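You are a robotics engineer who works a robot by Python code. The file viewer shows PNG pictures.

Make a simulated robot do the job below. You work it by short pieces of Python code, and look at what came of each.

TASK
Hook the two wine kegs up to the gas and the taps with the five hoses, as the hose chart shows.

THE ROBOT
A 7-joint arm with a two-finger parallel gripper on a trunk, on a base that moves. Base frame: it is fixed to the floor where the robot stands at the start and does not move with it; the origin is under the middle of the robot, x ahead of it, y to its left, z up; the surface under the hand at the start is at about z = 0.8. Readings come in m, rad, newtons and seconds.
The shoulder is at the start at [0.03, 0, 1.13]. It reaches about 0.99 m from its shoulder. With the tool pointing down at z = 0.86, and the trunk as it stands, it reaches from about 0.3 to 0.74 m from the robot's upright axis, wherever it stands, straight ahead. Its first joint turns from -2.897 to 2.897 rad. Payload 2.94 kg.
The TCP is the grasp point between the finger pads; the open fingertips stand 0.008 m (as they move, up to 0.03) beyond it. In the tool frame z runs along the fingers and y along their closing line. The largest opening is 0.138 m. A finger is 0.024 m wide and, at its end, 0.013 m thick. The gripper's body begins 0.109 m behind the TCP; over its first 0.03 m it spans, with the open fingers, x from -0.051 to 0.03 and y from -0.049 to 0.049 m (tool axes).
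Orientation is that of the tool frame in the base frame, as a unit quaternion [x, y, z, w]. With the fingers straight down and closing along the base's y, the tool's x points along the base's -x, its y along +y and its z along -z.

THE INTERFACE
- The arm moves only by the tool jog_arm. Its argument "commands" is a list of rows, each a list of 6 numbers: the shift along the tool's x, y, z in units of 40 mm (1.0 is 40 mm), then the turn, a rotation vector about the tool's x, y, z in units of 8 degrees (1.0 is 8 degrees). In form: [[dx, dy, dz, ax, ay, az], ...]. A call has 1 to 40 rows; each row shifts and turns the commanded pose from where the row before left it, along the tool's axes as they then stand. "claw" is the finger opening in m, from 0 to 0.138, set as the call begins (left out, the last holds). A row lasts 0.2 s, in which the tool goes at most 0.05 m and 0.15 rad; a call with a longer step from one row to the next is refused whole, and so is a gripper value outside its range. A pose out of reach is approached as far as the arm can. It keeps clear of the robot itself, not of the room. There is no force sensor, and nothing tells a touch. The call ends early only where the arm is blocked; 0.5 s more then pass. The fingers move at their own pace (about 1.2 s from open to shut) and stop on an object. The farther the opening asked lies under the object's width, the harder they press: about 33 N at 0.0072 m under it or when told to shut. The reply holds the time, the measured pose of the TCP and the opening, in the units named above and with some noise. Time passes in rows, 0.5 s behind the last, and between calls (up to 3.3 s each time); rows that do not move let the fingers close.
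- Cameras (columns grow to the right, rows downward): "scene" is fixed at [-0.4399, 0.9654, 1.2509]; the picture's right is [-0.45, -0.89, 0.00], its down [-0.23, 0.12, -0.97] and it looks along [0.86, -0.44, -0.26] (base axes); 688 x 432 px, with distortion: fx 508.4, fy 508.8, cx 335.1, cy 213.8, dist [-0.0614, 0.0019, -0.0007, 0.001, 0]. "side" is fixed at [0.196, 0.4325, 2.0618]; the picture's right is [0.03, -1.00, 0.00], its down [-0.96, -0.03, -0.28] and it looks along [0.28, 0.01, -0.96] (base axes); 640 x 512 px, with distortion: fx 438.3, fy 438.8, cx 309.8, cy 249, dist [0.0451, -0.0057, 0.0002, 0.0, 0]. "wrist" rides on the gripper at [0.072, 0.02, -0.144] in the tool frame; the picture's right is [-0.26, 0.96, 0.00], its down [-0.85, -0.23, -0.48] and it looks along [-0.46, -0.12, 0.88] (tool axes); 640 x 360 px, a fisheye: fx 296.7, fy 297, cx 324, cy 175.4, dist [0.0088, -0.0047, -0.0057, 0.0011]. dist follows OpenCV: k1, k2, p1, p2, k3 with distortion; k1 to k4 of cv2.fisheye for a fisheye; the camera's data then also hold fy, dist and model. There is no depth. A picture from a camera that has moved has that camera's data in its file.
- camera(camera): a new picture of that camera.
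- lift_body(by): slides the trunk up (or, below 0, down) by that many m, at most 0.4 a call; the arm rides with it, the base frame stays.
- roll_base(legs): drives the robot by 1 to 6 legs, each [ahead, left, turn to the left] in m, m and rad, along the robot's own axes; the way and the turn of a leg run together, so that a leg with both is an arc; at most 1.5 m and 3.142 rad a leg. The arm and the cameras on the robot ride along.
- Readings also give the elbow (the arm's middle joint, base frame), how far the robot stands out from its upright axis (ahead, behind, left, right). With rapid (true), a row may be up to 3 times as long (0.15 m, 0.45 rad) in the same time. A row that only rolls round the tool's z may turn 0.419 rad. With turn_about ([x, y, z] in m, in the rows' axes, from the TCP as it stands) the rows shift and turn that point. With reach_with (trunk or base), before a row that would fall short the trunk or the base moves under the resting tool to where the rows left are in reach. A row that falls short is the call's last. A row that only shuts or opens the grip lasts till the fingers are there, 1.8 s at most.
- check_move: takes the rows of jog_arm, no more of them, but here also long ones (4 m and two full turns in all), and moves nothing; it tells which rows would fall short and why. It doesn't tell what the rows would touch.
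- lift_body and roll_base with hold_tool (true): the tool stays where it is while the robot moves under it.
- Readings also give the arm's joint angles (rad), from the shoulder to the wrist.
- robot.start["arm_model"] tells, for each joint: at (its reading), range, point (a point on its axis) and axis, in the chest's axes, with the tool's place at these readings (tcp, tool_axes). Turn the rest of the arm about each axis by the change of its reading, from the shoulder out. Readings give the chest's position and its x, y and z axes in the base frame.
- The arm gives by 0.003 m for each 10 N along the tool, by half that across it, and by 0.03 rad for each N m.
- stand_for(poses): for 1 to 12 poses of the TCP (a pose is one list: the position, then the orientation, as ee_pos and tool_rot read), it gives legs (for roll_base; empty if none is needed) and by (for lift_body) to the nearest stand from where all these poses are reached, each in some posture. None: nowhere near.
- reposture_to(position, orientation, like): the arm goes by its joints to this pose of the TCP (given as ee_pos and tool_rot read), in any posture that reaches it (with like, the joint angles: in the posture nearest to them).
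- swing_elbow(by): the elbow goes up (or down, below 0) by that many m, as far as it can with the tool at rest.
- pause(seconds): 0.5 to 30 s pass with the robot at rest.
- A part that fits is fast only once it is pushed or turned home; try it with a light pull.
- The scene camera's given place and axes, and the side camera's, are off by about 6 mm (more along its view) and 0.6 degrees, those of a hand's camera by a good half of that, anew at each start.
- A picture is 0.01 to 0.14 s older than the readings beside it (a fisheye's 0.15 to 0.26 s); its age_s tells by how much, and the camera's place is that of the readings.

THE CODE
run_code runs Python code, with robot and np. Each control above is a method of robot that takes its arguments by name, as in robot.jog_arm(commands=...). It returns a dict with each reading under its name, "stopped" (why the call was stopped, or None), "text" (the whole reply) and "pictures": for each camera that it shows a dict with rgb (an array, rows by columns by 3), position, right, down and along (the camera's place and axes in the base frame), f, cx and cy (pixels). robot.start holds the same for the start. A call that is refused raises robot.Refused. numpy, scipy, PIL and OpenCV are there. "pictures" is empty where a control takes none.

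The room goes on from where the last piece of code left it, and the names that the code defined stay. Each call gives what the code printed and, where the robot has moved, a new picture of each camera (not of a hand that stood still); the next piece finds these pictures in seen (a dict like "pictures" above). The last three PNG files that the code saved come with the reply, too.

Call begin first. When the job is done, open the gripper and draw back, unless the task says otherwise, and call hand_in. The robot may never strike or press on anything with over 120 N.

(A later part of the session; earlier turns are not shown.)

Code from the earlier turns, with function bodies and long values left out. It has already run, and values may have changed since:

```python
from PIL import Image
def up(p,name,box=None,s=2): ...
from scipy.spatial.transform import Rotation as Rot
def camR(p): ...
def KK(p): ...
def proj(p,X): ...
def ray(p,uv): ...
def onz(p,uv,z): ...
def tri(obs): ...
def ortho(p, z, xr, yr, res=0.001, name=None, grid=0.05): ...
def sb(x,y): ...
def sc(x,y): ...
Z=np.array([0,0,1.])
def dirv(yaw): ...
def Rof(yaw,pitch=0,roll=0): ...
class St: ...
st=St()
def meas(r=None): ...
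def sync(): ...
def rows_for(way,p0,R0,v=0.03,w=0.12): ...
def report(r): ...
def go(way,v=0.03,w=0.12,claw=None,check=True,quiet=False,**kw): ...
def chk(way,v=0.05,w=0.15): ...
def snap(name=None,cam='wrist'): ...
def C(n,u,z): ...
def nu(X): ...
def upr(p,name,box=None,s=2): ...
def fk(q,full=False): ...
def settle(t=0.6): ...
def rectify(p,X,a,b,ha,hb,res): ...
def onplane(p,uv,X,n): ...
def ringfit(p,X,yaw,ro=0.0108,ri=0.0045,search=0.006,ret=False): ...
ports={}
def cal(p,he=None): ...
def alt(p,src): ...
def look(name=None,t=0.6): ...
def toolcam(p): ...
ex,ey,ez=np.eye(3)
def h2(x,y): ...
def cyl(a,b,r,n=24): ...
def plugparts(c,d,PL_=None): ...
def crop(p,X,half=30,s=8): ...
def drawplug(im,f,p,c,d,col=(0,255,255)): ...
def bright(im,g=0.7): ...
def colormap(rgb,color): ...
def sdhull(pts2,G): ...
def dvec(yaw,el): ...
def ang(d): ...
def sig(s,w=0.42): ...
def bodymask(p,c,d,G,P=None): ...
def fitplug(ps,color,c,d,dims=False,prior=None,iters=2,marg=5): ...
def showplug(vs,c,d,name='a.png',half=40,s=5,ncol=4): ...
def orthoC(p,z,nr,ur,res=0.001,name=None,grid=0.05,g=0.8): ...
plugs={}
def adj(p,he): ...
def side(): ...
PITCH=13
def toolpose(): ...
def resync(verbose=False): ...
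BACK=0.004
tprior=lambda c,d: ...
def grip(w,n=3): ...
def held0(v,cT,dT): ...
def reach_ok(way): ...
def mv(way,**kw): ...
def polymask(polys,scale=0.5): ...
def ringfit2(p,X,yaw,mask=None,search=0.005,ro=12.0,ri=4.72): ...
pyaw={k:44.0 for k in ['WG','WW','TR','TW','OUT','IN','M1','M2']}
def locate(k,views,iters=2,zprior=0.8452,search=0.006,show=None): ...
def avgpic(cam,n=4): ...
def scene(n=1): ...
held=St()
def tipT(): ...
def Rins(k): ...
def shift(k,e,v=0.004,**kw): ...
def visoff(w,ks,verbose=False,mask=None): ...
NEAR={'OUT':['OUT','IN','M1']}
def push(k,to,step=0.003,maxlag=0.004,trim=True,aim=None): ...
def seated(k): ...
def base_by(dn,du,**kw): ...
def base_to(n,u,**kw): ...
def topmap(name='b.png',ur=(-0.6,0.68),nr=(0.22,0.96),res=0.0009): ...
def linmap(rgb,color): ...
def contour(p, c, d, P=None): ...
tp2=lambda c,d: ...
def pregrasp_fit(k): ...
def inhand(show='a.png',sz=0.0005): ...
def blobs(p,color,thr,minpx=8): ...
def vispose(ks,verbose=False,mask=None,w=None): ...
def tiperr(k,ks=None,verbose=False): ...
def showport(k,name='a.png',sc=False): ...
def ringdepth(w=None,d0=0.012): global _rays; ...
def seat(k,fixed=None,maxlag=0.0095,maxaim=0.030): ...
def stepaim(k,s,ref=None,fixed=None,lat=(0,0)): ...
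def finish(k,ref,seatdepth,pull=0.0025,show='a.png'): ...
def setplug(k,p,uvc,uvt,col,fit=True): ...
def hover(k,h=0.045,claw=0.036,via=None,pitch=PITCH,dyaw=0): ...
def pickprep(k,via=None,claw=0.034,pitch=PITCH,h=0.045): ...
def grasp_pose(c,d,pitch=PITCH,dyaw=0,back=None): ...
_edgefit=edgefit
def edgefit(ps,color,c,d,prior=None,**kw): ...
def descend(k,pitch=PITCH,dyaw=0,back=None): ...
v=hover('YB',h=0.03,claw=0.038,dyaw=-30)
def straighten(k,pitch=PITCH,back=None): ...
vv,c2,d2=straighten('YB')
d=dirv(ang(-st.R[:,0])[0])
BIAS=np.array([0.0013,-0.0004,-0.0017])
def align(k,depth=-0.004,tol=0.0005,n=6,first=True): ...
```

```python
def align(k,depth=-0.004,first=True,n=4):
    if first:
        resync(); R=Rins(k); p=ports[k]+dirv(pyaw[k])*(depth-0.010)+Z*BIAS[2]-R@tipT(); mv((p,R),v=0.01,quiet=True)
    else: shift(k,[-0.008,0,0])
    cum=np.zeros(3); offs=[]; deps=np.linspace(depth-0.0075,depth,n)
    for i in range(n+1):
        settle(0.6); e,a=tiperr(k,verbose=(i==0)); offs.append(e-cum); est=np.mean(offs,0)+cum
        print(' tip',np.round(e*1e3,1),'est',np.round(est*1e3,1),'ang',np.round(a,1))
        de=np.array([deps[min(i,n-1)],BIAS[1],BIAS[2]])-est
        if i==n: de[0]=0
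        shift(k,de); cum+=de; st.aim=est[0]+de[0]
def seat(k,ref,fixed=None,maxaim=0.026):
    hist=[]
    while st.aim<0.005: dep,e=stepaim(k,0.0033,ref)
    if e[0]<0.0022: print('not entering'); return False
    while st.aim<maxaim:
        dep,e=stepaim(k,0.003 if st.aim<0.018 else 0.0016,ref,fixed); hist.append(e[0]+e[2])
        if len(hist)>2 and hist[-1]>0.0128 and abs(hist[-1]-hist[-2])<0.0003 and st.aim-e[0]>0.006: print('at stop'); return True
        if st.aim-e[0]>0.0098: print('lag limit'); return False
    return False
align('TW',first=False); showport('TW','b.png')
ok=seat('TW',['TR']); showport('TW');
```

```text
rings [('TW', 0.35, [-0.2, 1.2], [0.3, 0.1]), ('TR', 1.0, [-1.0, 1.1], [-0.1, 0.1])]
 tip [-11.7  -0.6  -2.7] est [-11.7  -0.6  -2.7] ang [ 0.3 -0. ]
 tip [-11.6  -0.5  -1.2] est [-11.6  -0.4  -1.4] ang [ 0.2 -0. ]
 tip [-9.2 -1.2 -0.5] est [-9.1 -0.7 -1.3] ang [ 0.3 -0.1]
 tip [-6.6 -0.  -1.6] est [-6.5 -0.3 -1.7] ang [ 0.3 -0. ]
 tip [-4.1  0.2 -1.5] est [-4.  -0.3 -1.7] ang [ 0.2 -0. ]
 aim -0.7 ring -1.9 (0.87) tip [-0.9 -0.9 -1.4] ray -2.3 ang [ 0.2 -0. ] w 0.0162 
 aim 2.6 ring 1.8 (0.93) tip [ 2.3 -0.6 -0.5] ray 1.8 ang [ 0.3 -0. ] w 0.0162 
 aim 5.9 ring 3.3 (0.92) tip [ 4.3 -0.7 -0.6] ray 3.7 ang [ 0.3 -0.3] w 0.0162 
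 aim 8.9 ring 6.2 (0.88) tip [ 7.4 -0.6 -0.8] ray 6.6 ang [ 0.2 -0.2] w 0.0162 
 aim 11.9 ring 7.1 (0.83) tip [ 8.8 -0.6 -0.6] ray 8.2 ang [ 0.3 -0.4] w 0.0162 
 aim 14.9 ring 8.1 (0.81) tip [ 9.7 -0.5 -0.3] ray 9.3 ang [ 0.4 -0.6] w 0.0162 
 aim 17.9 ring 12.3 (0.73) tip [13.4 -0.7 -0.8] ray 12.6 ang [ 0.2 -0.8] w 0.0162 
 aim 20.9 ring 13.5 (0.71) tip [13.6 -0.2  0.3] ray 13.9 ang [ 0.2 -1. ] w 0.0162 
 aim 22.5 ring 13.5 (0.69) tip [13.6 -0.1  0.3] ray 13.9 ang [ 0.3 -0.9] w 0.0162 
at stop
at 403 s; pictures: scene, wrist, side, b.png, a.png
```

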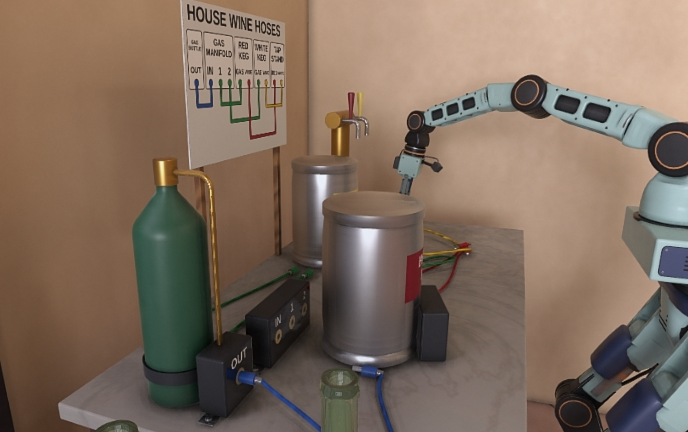

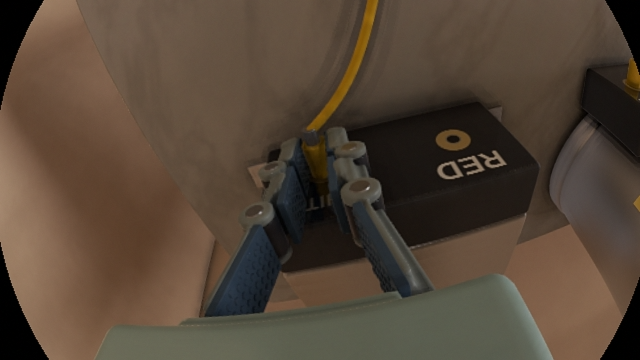

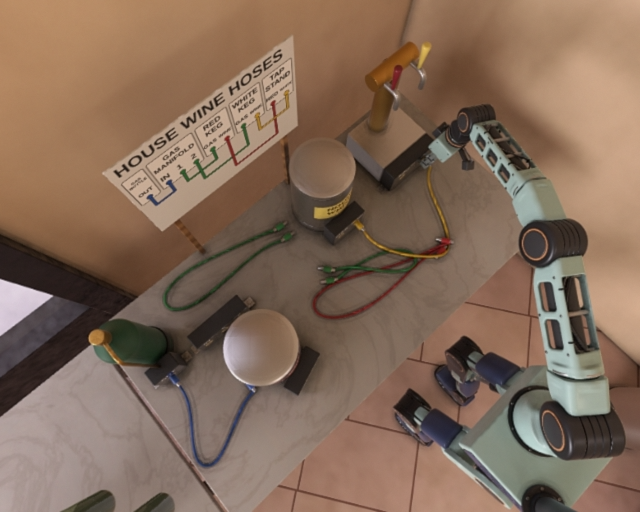

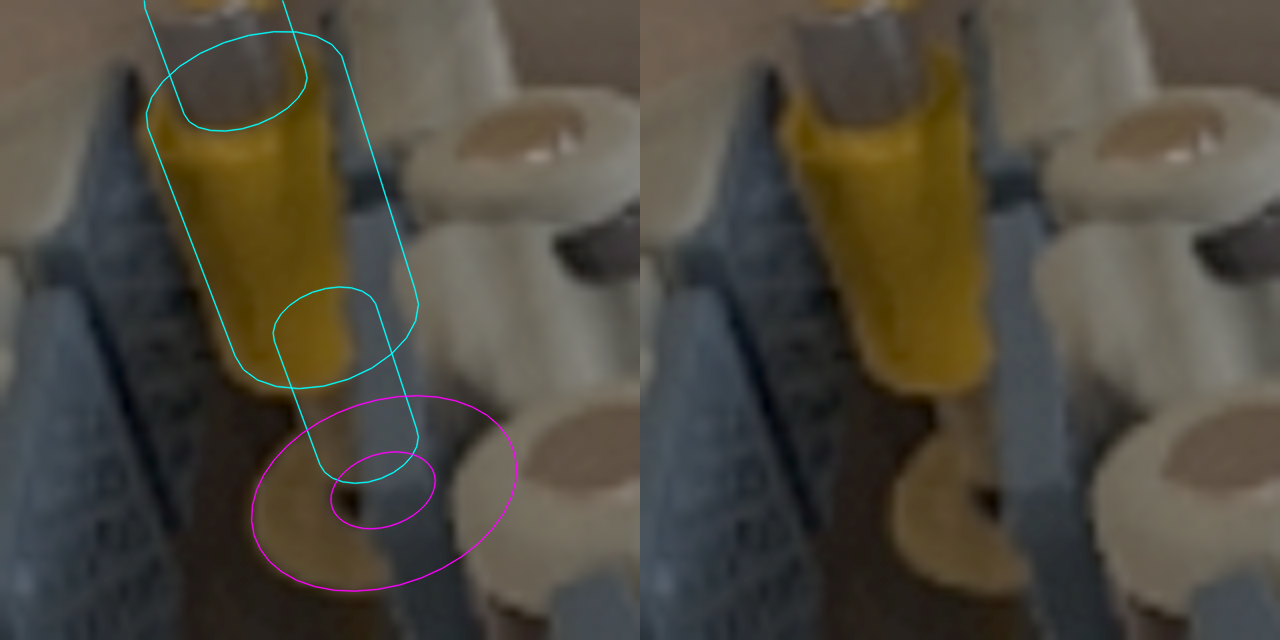

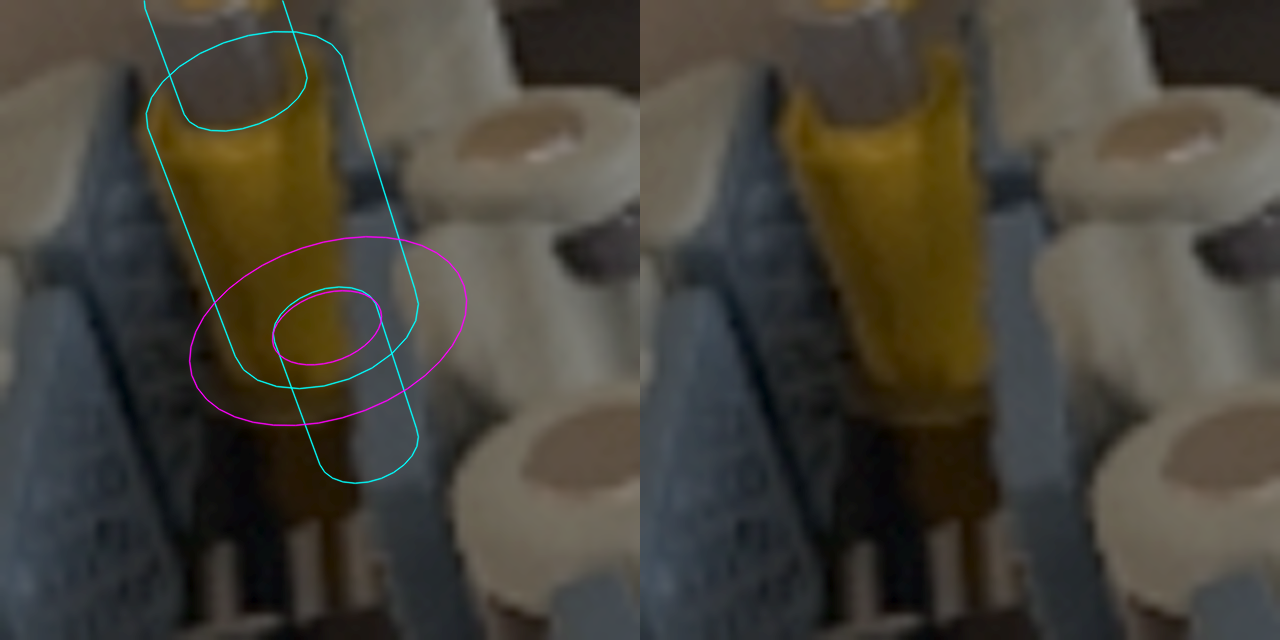

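```python
finish('TW',['TR'],0.0137)
BIAS[2]=-0.001
mv([(C(0.58,0.45,0.95),Rof(44,10)),(C(0.47,0.28,0.95),Rof(44,0))],claw=0.138); v=look('v2')
orthoC(v,0.808,(0.36,0.70),(0.0,0.52),0.00035,'b.png',0.05)
mv([(C(0.50,0.10,0.95),Rof(44,0))]); v=look('v3')
orthoC(v,0.808,(0.36,0.70),(-0.1,0.42),0.00035,'c.png',0.05);
```

```text
aim 11.2 ring 13.1 (0.77) tip [14.1 -0.5 -0.3] ray 13.8 ang [0.2 0.4] w 0.0162 
 aim 15.7 ring 13.3 (0.73) tip [14.3 -0.5 -0.3] ray 14.0 ang [ 0.4 -0.3] w 0.0162 
 aim 13.7 ring 13.4 (0.77) tip [14.9 -0.9 -1.1] ray 13.8 ang [0.3 0. ] w 0.0162 
width 0.0335 None
t=413.9 pos [0.5327 0.1277 0.9519] err mm [0.1 2.6 1.9] rot err deg [-0.15  0.06 -0.31] w 0.1381 q [ 0.54  0.47  0.31  1.88 -0.19  0.83 -0.11] 
t=416.3 pos [0.4297 0.2777 0.9513] err mm [0.6 2.3 1.3] rot err deg [-0.34  0.23 -0.31] w 0.1381 q [ 0.19  0.52  0.37  1.82 -0.24  0.86  0.3 ]
at 417 s; pictures: scene, wrist, side, a.png, b.png, c.png
```

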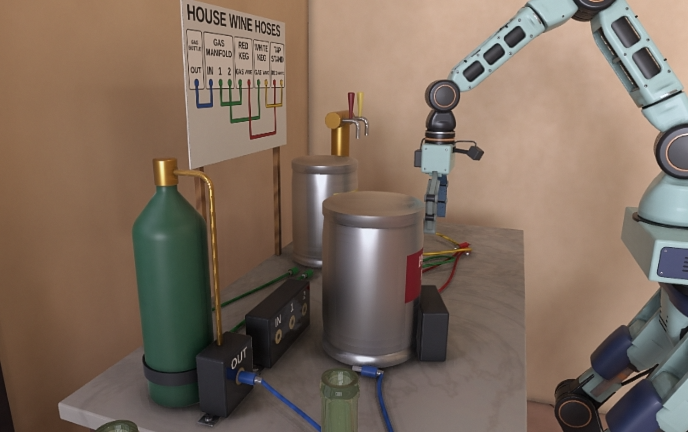

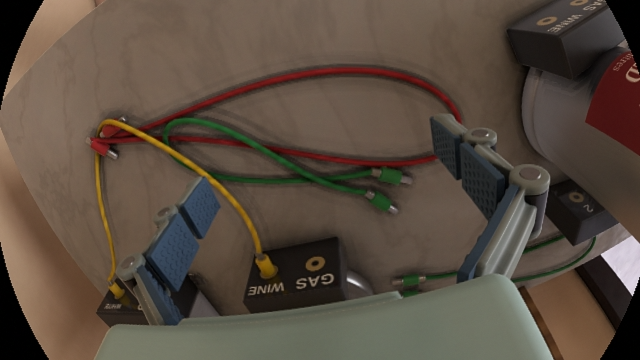

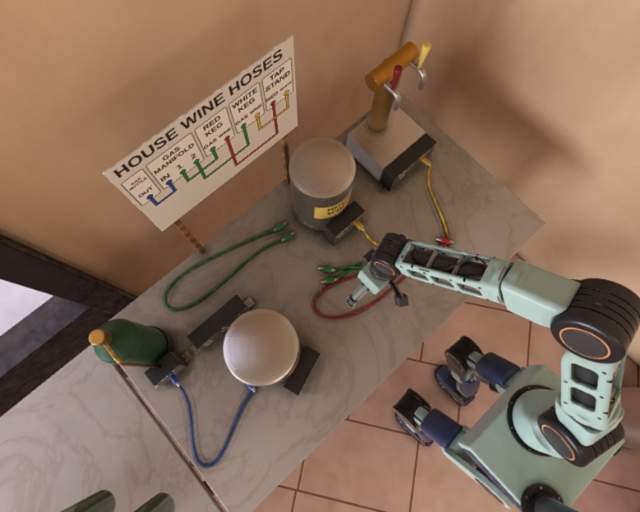

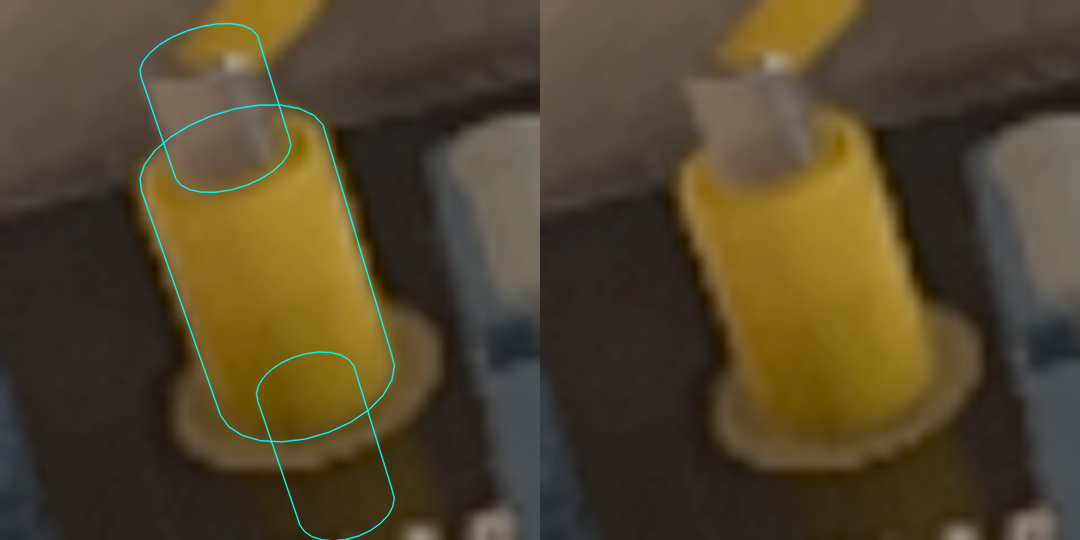

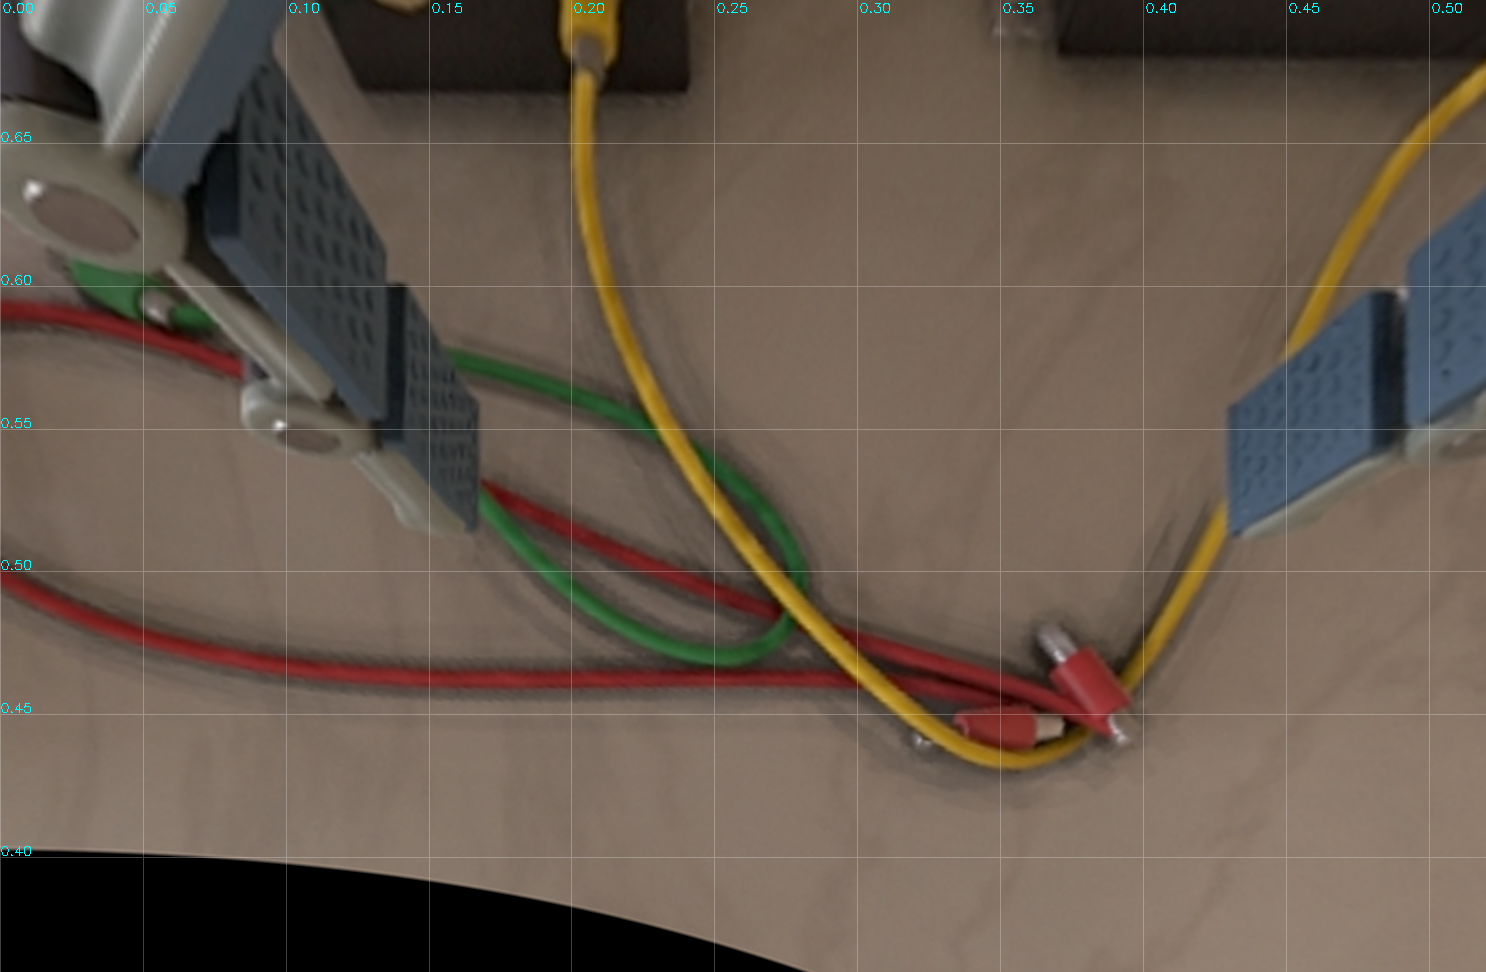

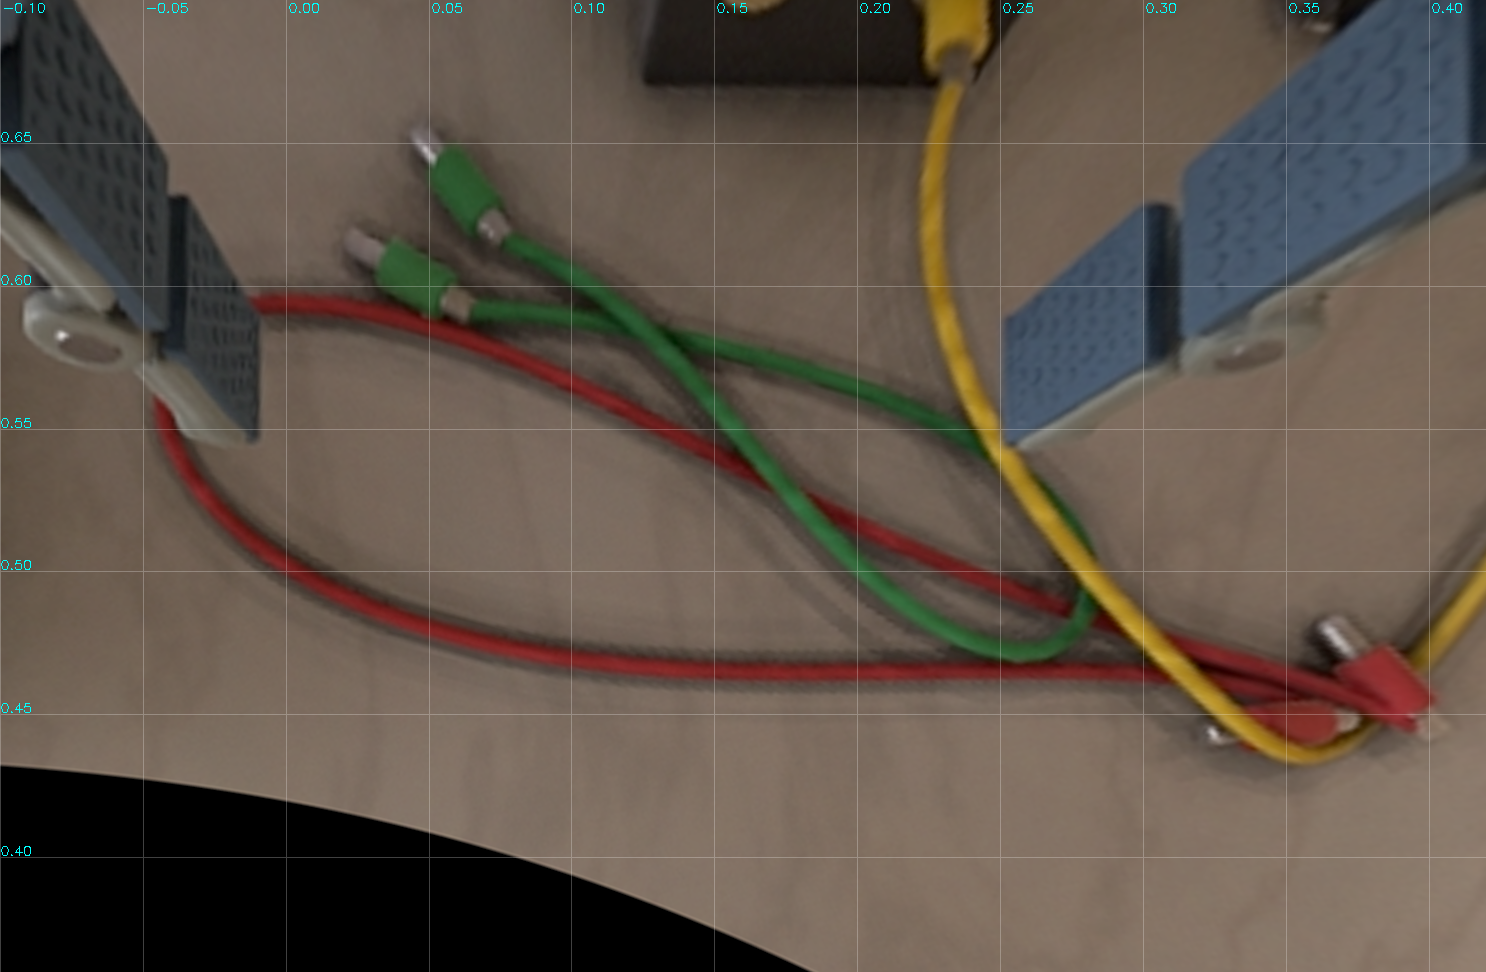

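```python
pyaw['RG']=pyaw['RW']=63.0
mv([(C(0.40,-0.03,0.97),Rof(63,10)),(C(0.385,-0.13,0.94),Rof(63,15))]); v=look('k1'); up(v,'a.png')
dk=dirv(63); lk=dirv(153)
face=C(0.448,-0.1775,0.8452)
ports['RG']=face+lk*0.03; ports['RW']=face-lk*0.03
V=[(n_,None) for n_ in ['k1','v3','u1','l3','s1','d_YA','h_YA']]
for k in ['RG','RW']: locate(k,V,search=0.008)
print(np.linalg.norm(ports['RG']-ports['RW']),ang(ports['RG']-ports['RW'])[0]-90)
```

```text
t=419.5 pos [0.1868 0.3631 0.9411] err mm [0.2 2.1 1.1] rot err deg [-0.23  0.2  -0.39] w 0.1381 q [-0.37  0.36  0.38  2.14 -0.52  0.48  0.85] 
RG [ 0.4382 -0.2053  0.8452] [('k1', np.float64(1.0), (0.0, 0.0))]
RW [ 0.4581 -0.1483  0.8452] [('k1', np.float64(1.0), (0.0, 0.0))]
0.060401257738496306 63.20177136778389
at 420 s; pictures: scene, wrist, side, a.png
```

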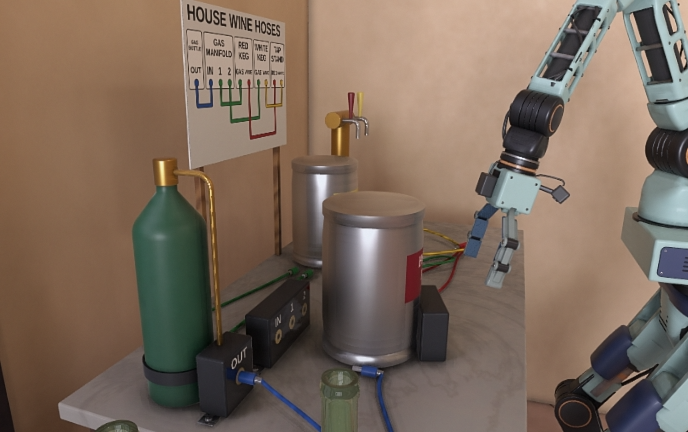

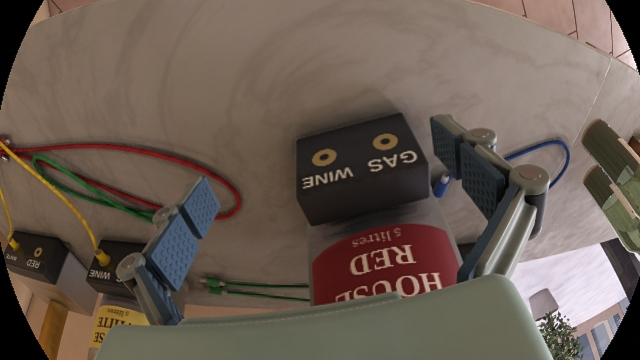

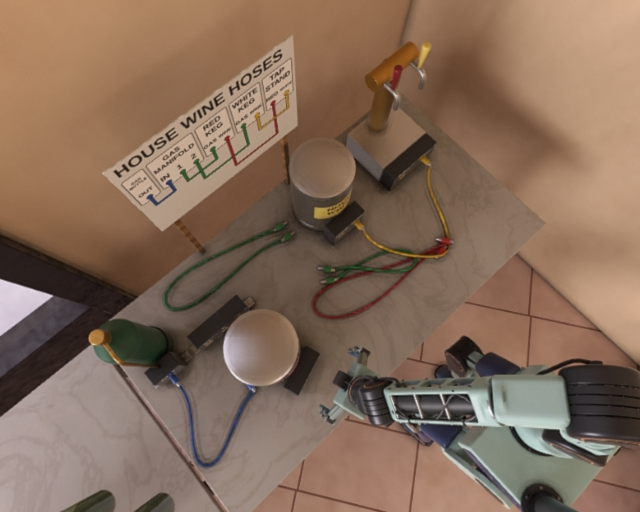

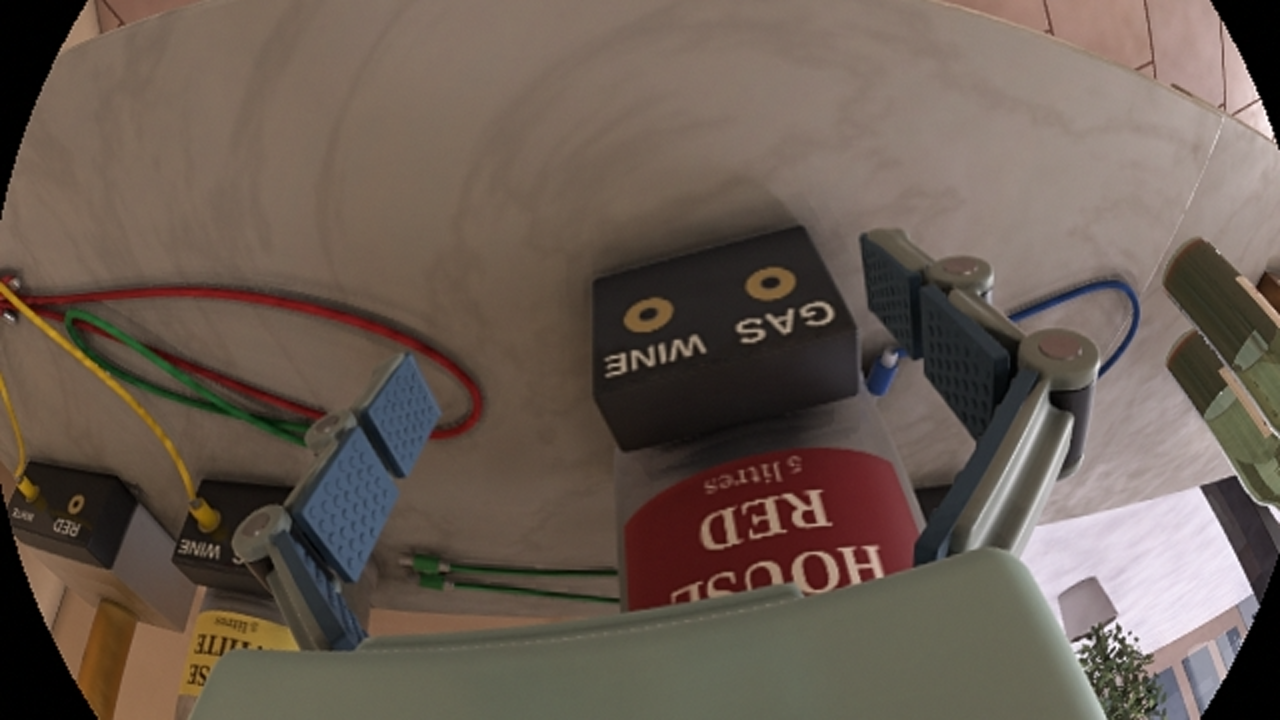

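```python
KF0=(ports['RG']+ports['RW'])/2; KY0=63.2; dk=dirv(KY0); lk=dirv(KY0+90)
Rk=Rof(KY0,20); pk=KF0+dk*0.017; pk[2]=0.848
print(reach_ok([(pk-dk*0.04+Z*0.08,Rk),(pk,Rk),(pk-dk*0.125,Rk)]))
resync(); mv([(pk-dk*0.04+Z*0.07,Rk)],v=0.015); v=look('k2')
for k in ['RG','RW']: locate(k,[('k1',None),('k2',None)])
mv([(pk-dk*0.012+Z*0.03,Rk),(pk,Rk)],v=0.008); v=look('k3'); up(v,'a.png')
```

```text
True
t=421.9 pos [0.1908 0.4179 0.9194] err mm [ 1.6 -0.   1.4] rot err deg [-0.31  0.07 -0.03] w 0.1381 q [-0.52  0.48  0.25  2.04 -0.69  0.39  1.01] 
RG [ 0.4367 -0.2052  0.8454] [('k1', np.float64(1.0), (0.2, -1.1)), ('k2', np.float64(1.0), (-0.2, 0.9))]
RW [ 0.4568 -0.1484  0.8451] [('k1', np.float64(1.0), (0.2, -1.1)), ('k2', np.float64(1.0), (-0.2, 0.9))]
t=425.3 pos [0.2061 0.4512 0.8472] err mm [-1.1 -2.5 -0.8] rot err deg [-0.31  0.07 -0.03] w 0.1381 q [-0.59  0.69  0.14  1.92 -0.81  0.29  1.11]
at 426 s; pictures: scene, wrist, side, a.png
```

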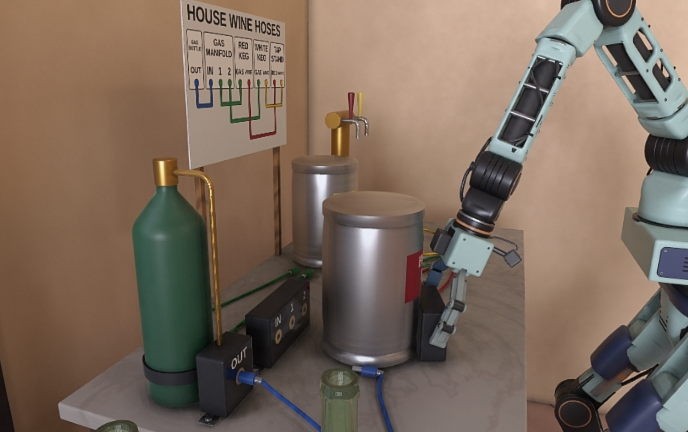

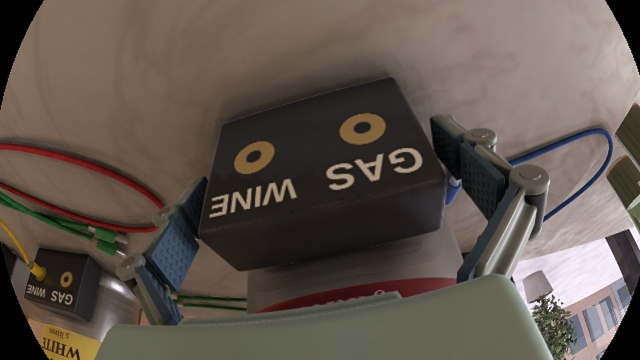

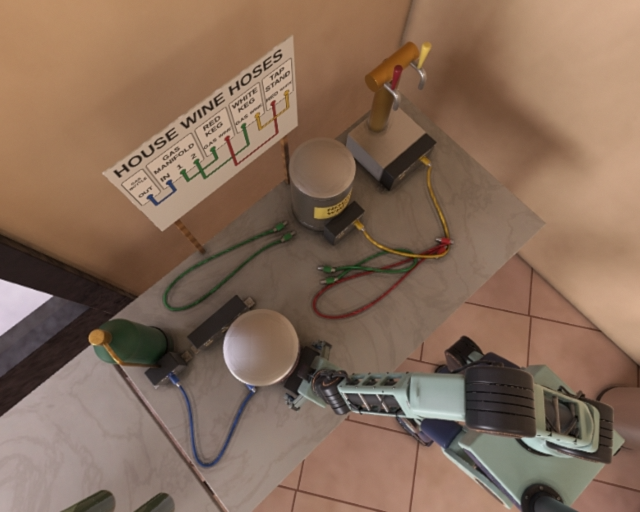

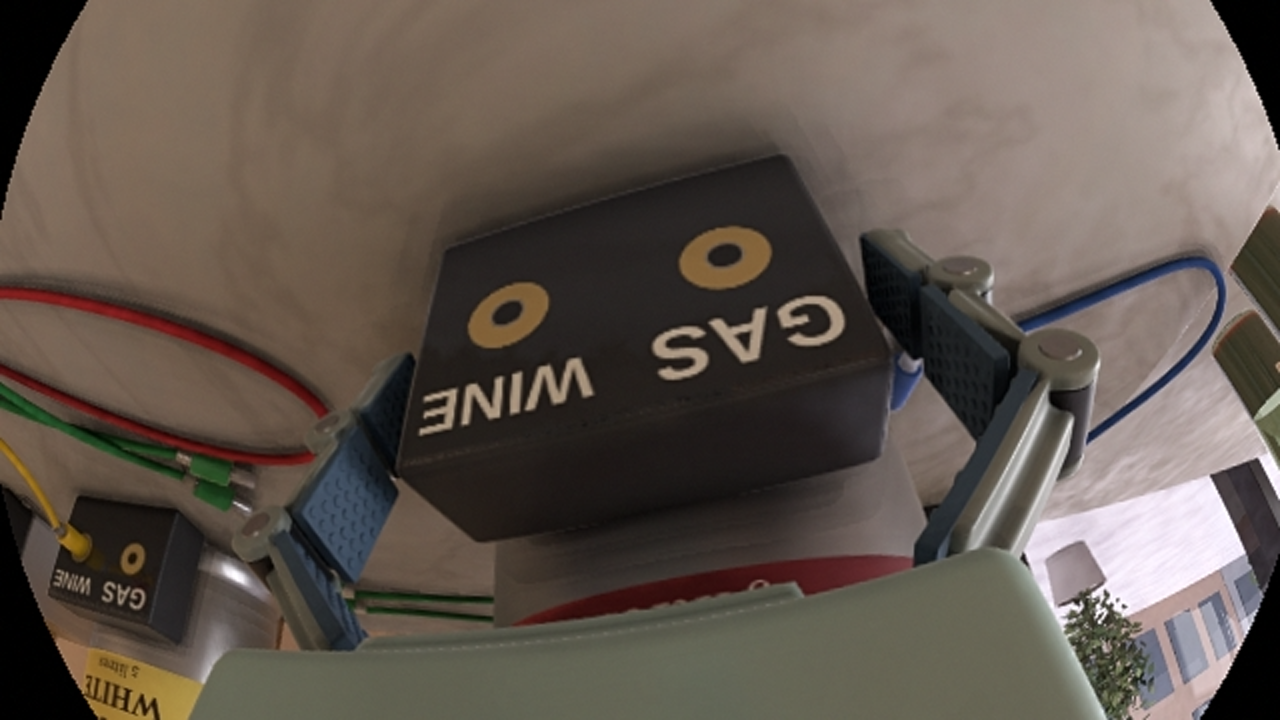

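```python
for k in ['RG','RW']: locate(k,[('k1',None),('k2',None),('k3',None)])
KF0=(ports['RG']+ports['RW'])/2; KP0=(ports['RG'].copy(),ports['RW'].copy()); print(nu(KF0),ang(ports['RG']-ports['RW'])[0]-90)
go((st.p+dk*0.004,None),v=0.002); grip(0.10)
v=look('k4'); ringT={}
def kegstate(v):
    # ring centres, from the view, taken at the ports' height
    pt,Rt=v['tool']; out=[]
    for k in ['RG','RW']:
        g=pt+Rt@ringT[k] if k in ringT else ports[k]
        r=ringfit2(v,g,pyaw[k],None,0.008)
        X=onz(v,r['uv'],0.8452); ringT[k]=Rt.T@(X-pt); out.append(X)
    f=(out[0]+out[1])/2
    return f,ang(out[0]-out[1])[0]-90,(ringT['RG']+ringT['RW'])/2,out
f,yw,inT,_=kegstate(v); print(nu(f),yw,inT)
pstart=st.p.copy()
for i in range(5):
    go((st.p-dk*0.003,None),v=0.003,quiet=True); v=look(); f,yw,inT,_=kegstate(v)
    lag=(meas()[0]-st.p)@dk
    print('aim %.1f keg moved %.1f lag %.1f'%((pstart-st.p)@dk*1e3,(KF0-f)@dk*1e3,lag*1e3),'yaw %.1f'%yw,'in tool',inT*1e3,st.last['gripper_width'],np.round(np.degrees(Rot.from_matrix(meas()[1]@st.R.T).as_rotvec()),2))
    if lag>0.010: break
```

```text
RG [ 0.4368 -0.2047  0.8451] [('k1', np.float64(1.0), (-0.4, -1.3)), ('k2', np.float64(1.0), (-0.9, 0.7)), ('k3', np.float64(1.0), (0.8, 0.2))]
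RW [ 0.4556 -0.148   0.8462] [('k1', np.float64(1.0), (-0.1, -1.3)), ('k2', np.float64(1.0), (-0.8, 0.6)), ('k3', np.float64(1.0), (0.6, 0.3))]
[ 0.4462 -0.1763  0.8456] 62.36773097564938
t=426.8 pos [0.2097 0.4565 0.8458] err mm [ 0.7 -0.7 -2.2] rot err deg [-0.31  0.07 -0.03] w 0.1381 q [-0.58  0.7   0.15  1.9  -0.8   0.3   1.09] 
width 0.12 None
[ 0.4465 -0.1753  0.8452] 63.22192407802939 [ 0.0218  0.     -0.0063]
aim 3.0 keg moved -0.2 lag 1.7 yaw 63.3 in tool [21.6438  0.0819 -6.1104] 0.12 [0.1  0.05 0.  ]
aim 6.0 keg moved -1.8 lag 5.0 yaw 63.4 in tool [20.9348 -0.1197 -4.2107] 0.12 [ 0.46 -0.14  0.16]
aim 9.0 keg moved 1.1 lag 6.1 yaw 63.6 in tool [20.8465  0.0276 -4.3426] 0.12 [ 0.55 -0.11  0.33]
aim 12.0 keg moved -0.9 lag 9.3 yaw 63.6 in tool [20.5009 -0.039  -3.6482] 0.12 [ 0.82 -0.11  0.41]
aim 15.0 keg moved 1.7 lag 9.6 yaw 63.5 in tool [20.689   0.1041 -4.5903] 0.12 [ 0.79 -0.23  0.23]
at 434 s; pictures: scene, wrist, side
```

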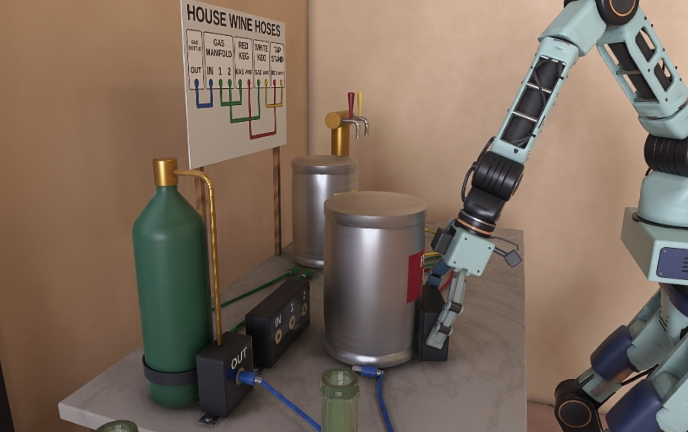

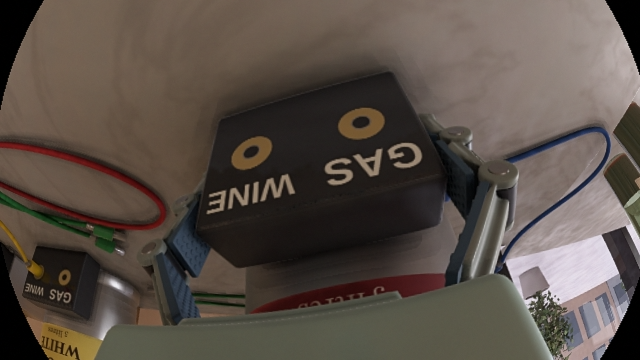

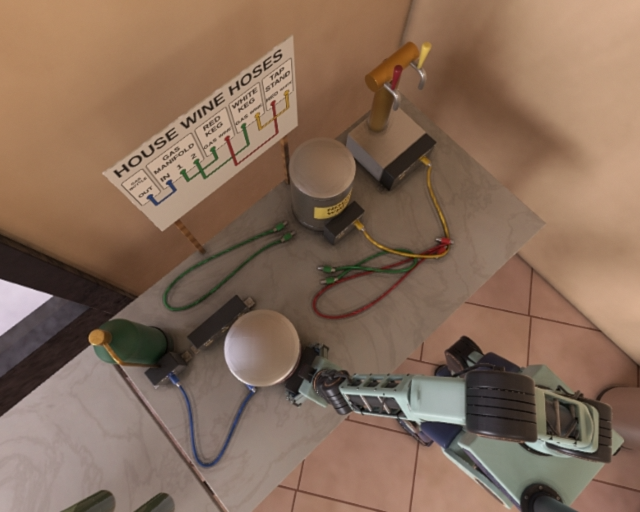

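```python
def kegstep(s,dirn=None,v=0.004):
    go((st.p+(dk if dirn is None else dirn)*s,None),v=v,quiet=True); vv=look(); f,yw,inT,out=kegstate(vv)
    lag=(meas()[0]-st.p)
    print('face',nu(f),'moved %.1f lag'%(np.linalg.norm((KF0-f)[:2])*1e3),np.round([lag@dk*1e3,lag@lk*1e3,lag[2]*1e3],1),'yaw %.1f'%yw,'in tool',np.round(inT*1e3,1),st.last['gripper_width'])
    return f,yw,inT,lag,out
for i in range(6):
    f,yw,inT,lag,out=kegstep(-0.006 if i<2 else -0.012)
    if lag@dk>0.014 or inT[0]<0.014: break
```

```text
face [ 0.4402 -0.1726  0.8452] moved 7.1 lag [9.2 0.1 0. ] yaw 63.6 in tool [20.  -0.1 -3.3] 0.12
face [ 0.4329 -0.1716  0.8452] moved 14.1 lag [ 8.5 -0.9  0.8] yaw 63.5 in tool [20.   0.1 -4.1] 0.12
face [ 0.4215 -0.1671  0.8452] moved 26.4 lag [ 8.1 -0.9  0.8] yaw 63.5 in tool [19.7  0.1 -3.6] 0.12
face [ 0.4081 -0.1614  0.8452] moved 40.9 lag [ 6.1 -0.5  1.4] yaw 63.5 in tool [19.5  0.  -3.3] 0.12
face [ 0.3976 -0.158   0.8452] moved 52.0 lag [ 6.4 -1.5  1.3] yaw 63.4 in tool [19.3  0.1 -3.3] 0.12
face [ 0.3856 -0.1546  0.8452] moved 64.4 lag [ 6.6 -0.4  0.7] yaw 63.4 in tool [18.8  0.1 -2.8] 0.12
at 443 s; pictures: scene, wrist, side
```

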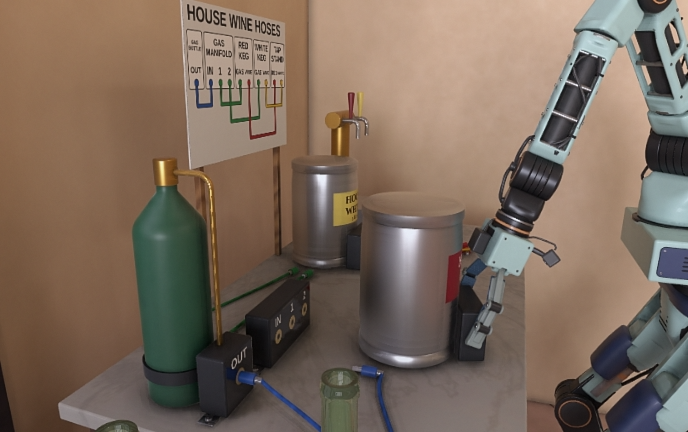

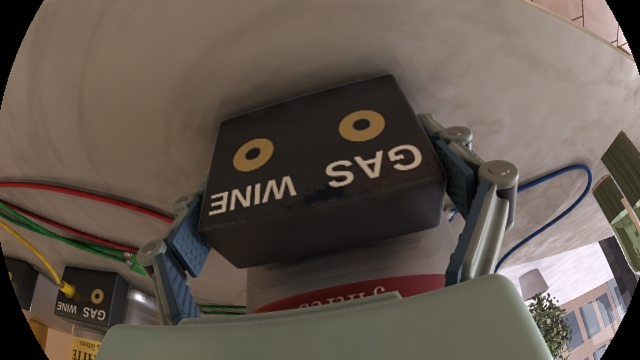

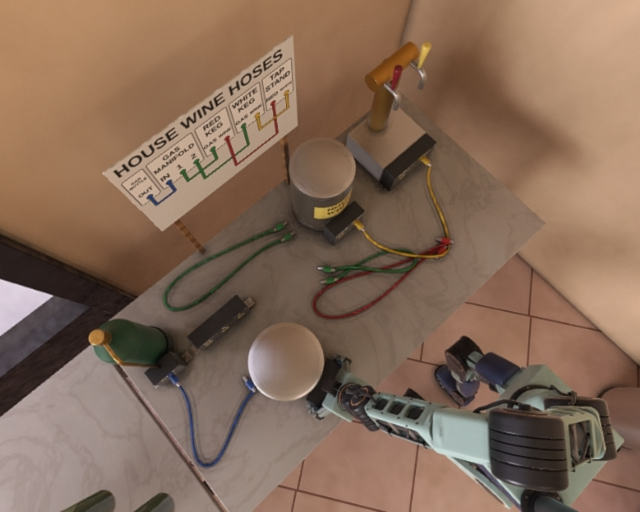

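```python
for i in range(3):
    f,yw,inT,lag,out=kegstep(-0.015)
    if lag@dk>0.014 or inT[0]<0.012: break
f,yw,inT,lag,out=kegstep(0.006)
grip(0.138)
mv([(st.p-dk*0.01+Z*0.04,None),(st.p-dk*0.02+Z*0.10,None)],v=0.012); resync()
ports['RG'],ports['RW']=out; v=look('k5')
for k in ['RG','RW']: locate(k,[('k5',None)])
mv([(C(0.40,0.08,1.0),Rof(63,10)),(C(0.45,0.30,1.05),Rof(63,10))]); topmap('a.png');
```

```text
face [ 0.3725 -0.1503  0.8452] moved 78.2 lag [ 6.2 -0.7  1.7] yaw 63.3 in tool [18.3 -0.  -1.9] 0.12
face [ 0.3599 -0.1469  0.8452] moved 91.2 lag [ 8.  -0.   1.1] yaw 63.1 in tool [17.7  0.1 -2.1] 0.12
face [ 0.3462 -0.1406  0.8452] moved 106.2 lag [ 6.7 -0.3 -0.1] yaw 63.1 in tool [17.  -0.  -1.1] 0.12
face [ 0.345  -0.1413  0.8452] moved 107.1 lag [ 0.8 -0.2  0. ] yaw 63.2 in tool [17.4  0.1 -1.8] 0.12
width 0.1376 None
t=453.5 pos [0.1476 0.3354 0.9502] err mm [-1.  -2.2  2.2] rot err deg [ 0.14 -0.48  0.08] w 0.1376 q [-0.69  0.23  0.17  2.3  -0.64  0.37  1.09] 
RG [ 0.334  -0.169   0.8452] [('k5', np.float64(1.0), (0.0, 0.0))]
RW [ 0.3538 -0.1124  0.8452] [('k5', np.float64(1.0), (0.0, 0.0))]
t=458.2 pos [0.5362 0.0988 1.0474] err mm [ 4.1  2.  -2.6] rot err deg [0.19 0.41 0.37] w 0.1376 q [ 0.37  0.21 -0.06  1.94  0.18  0.88 -0.86]
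at 458 s; pictures: scene, wrist, side, a.png
```

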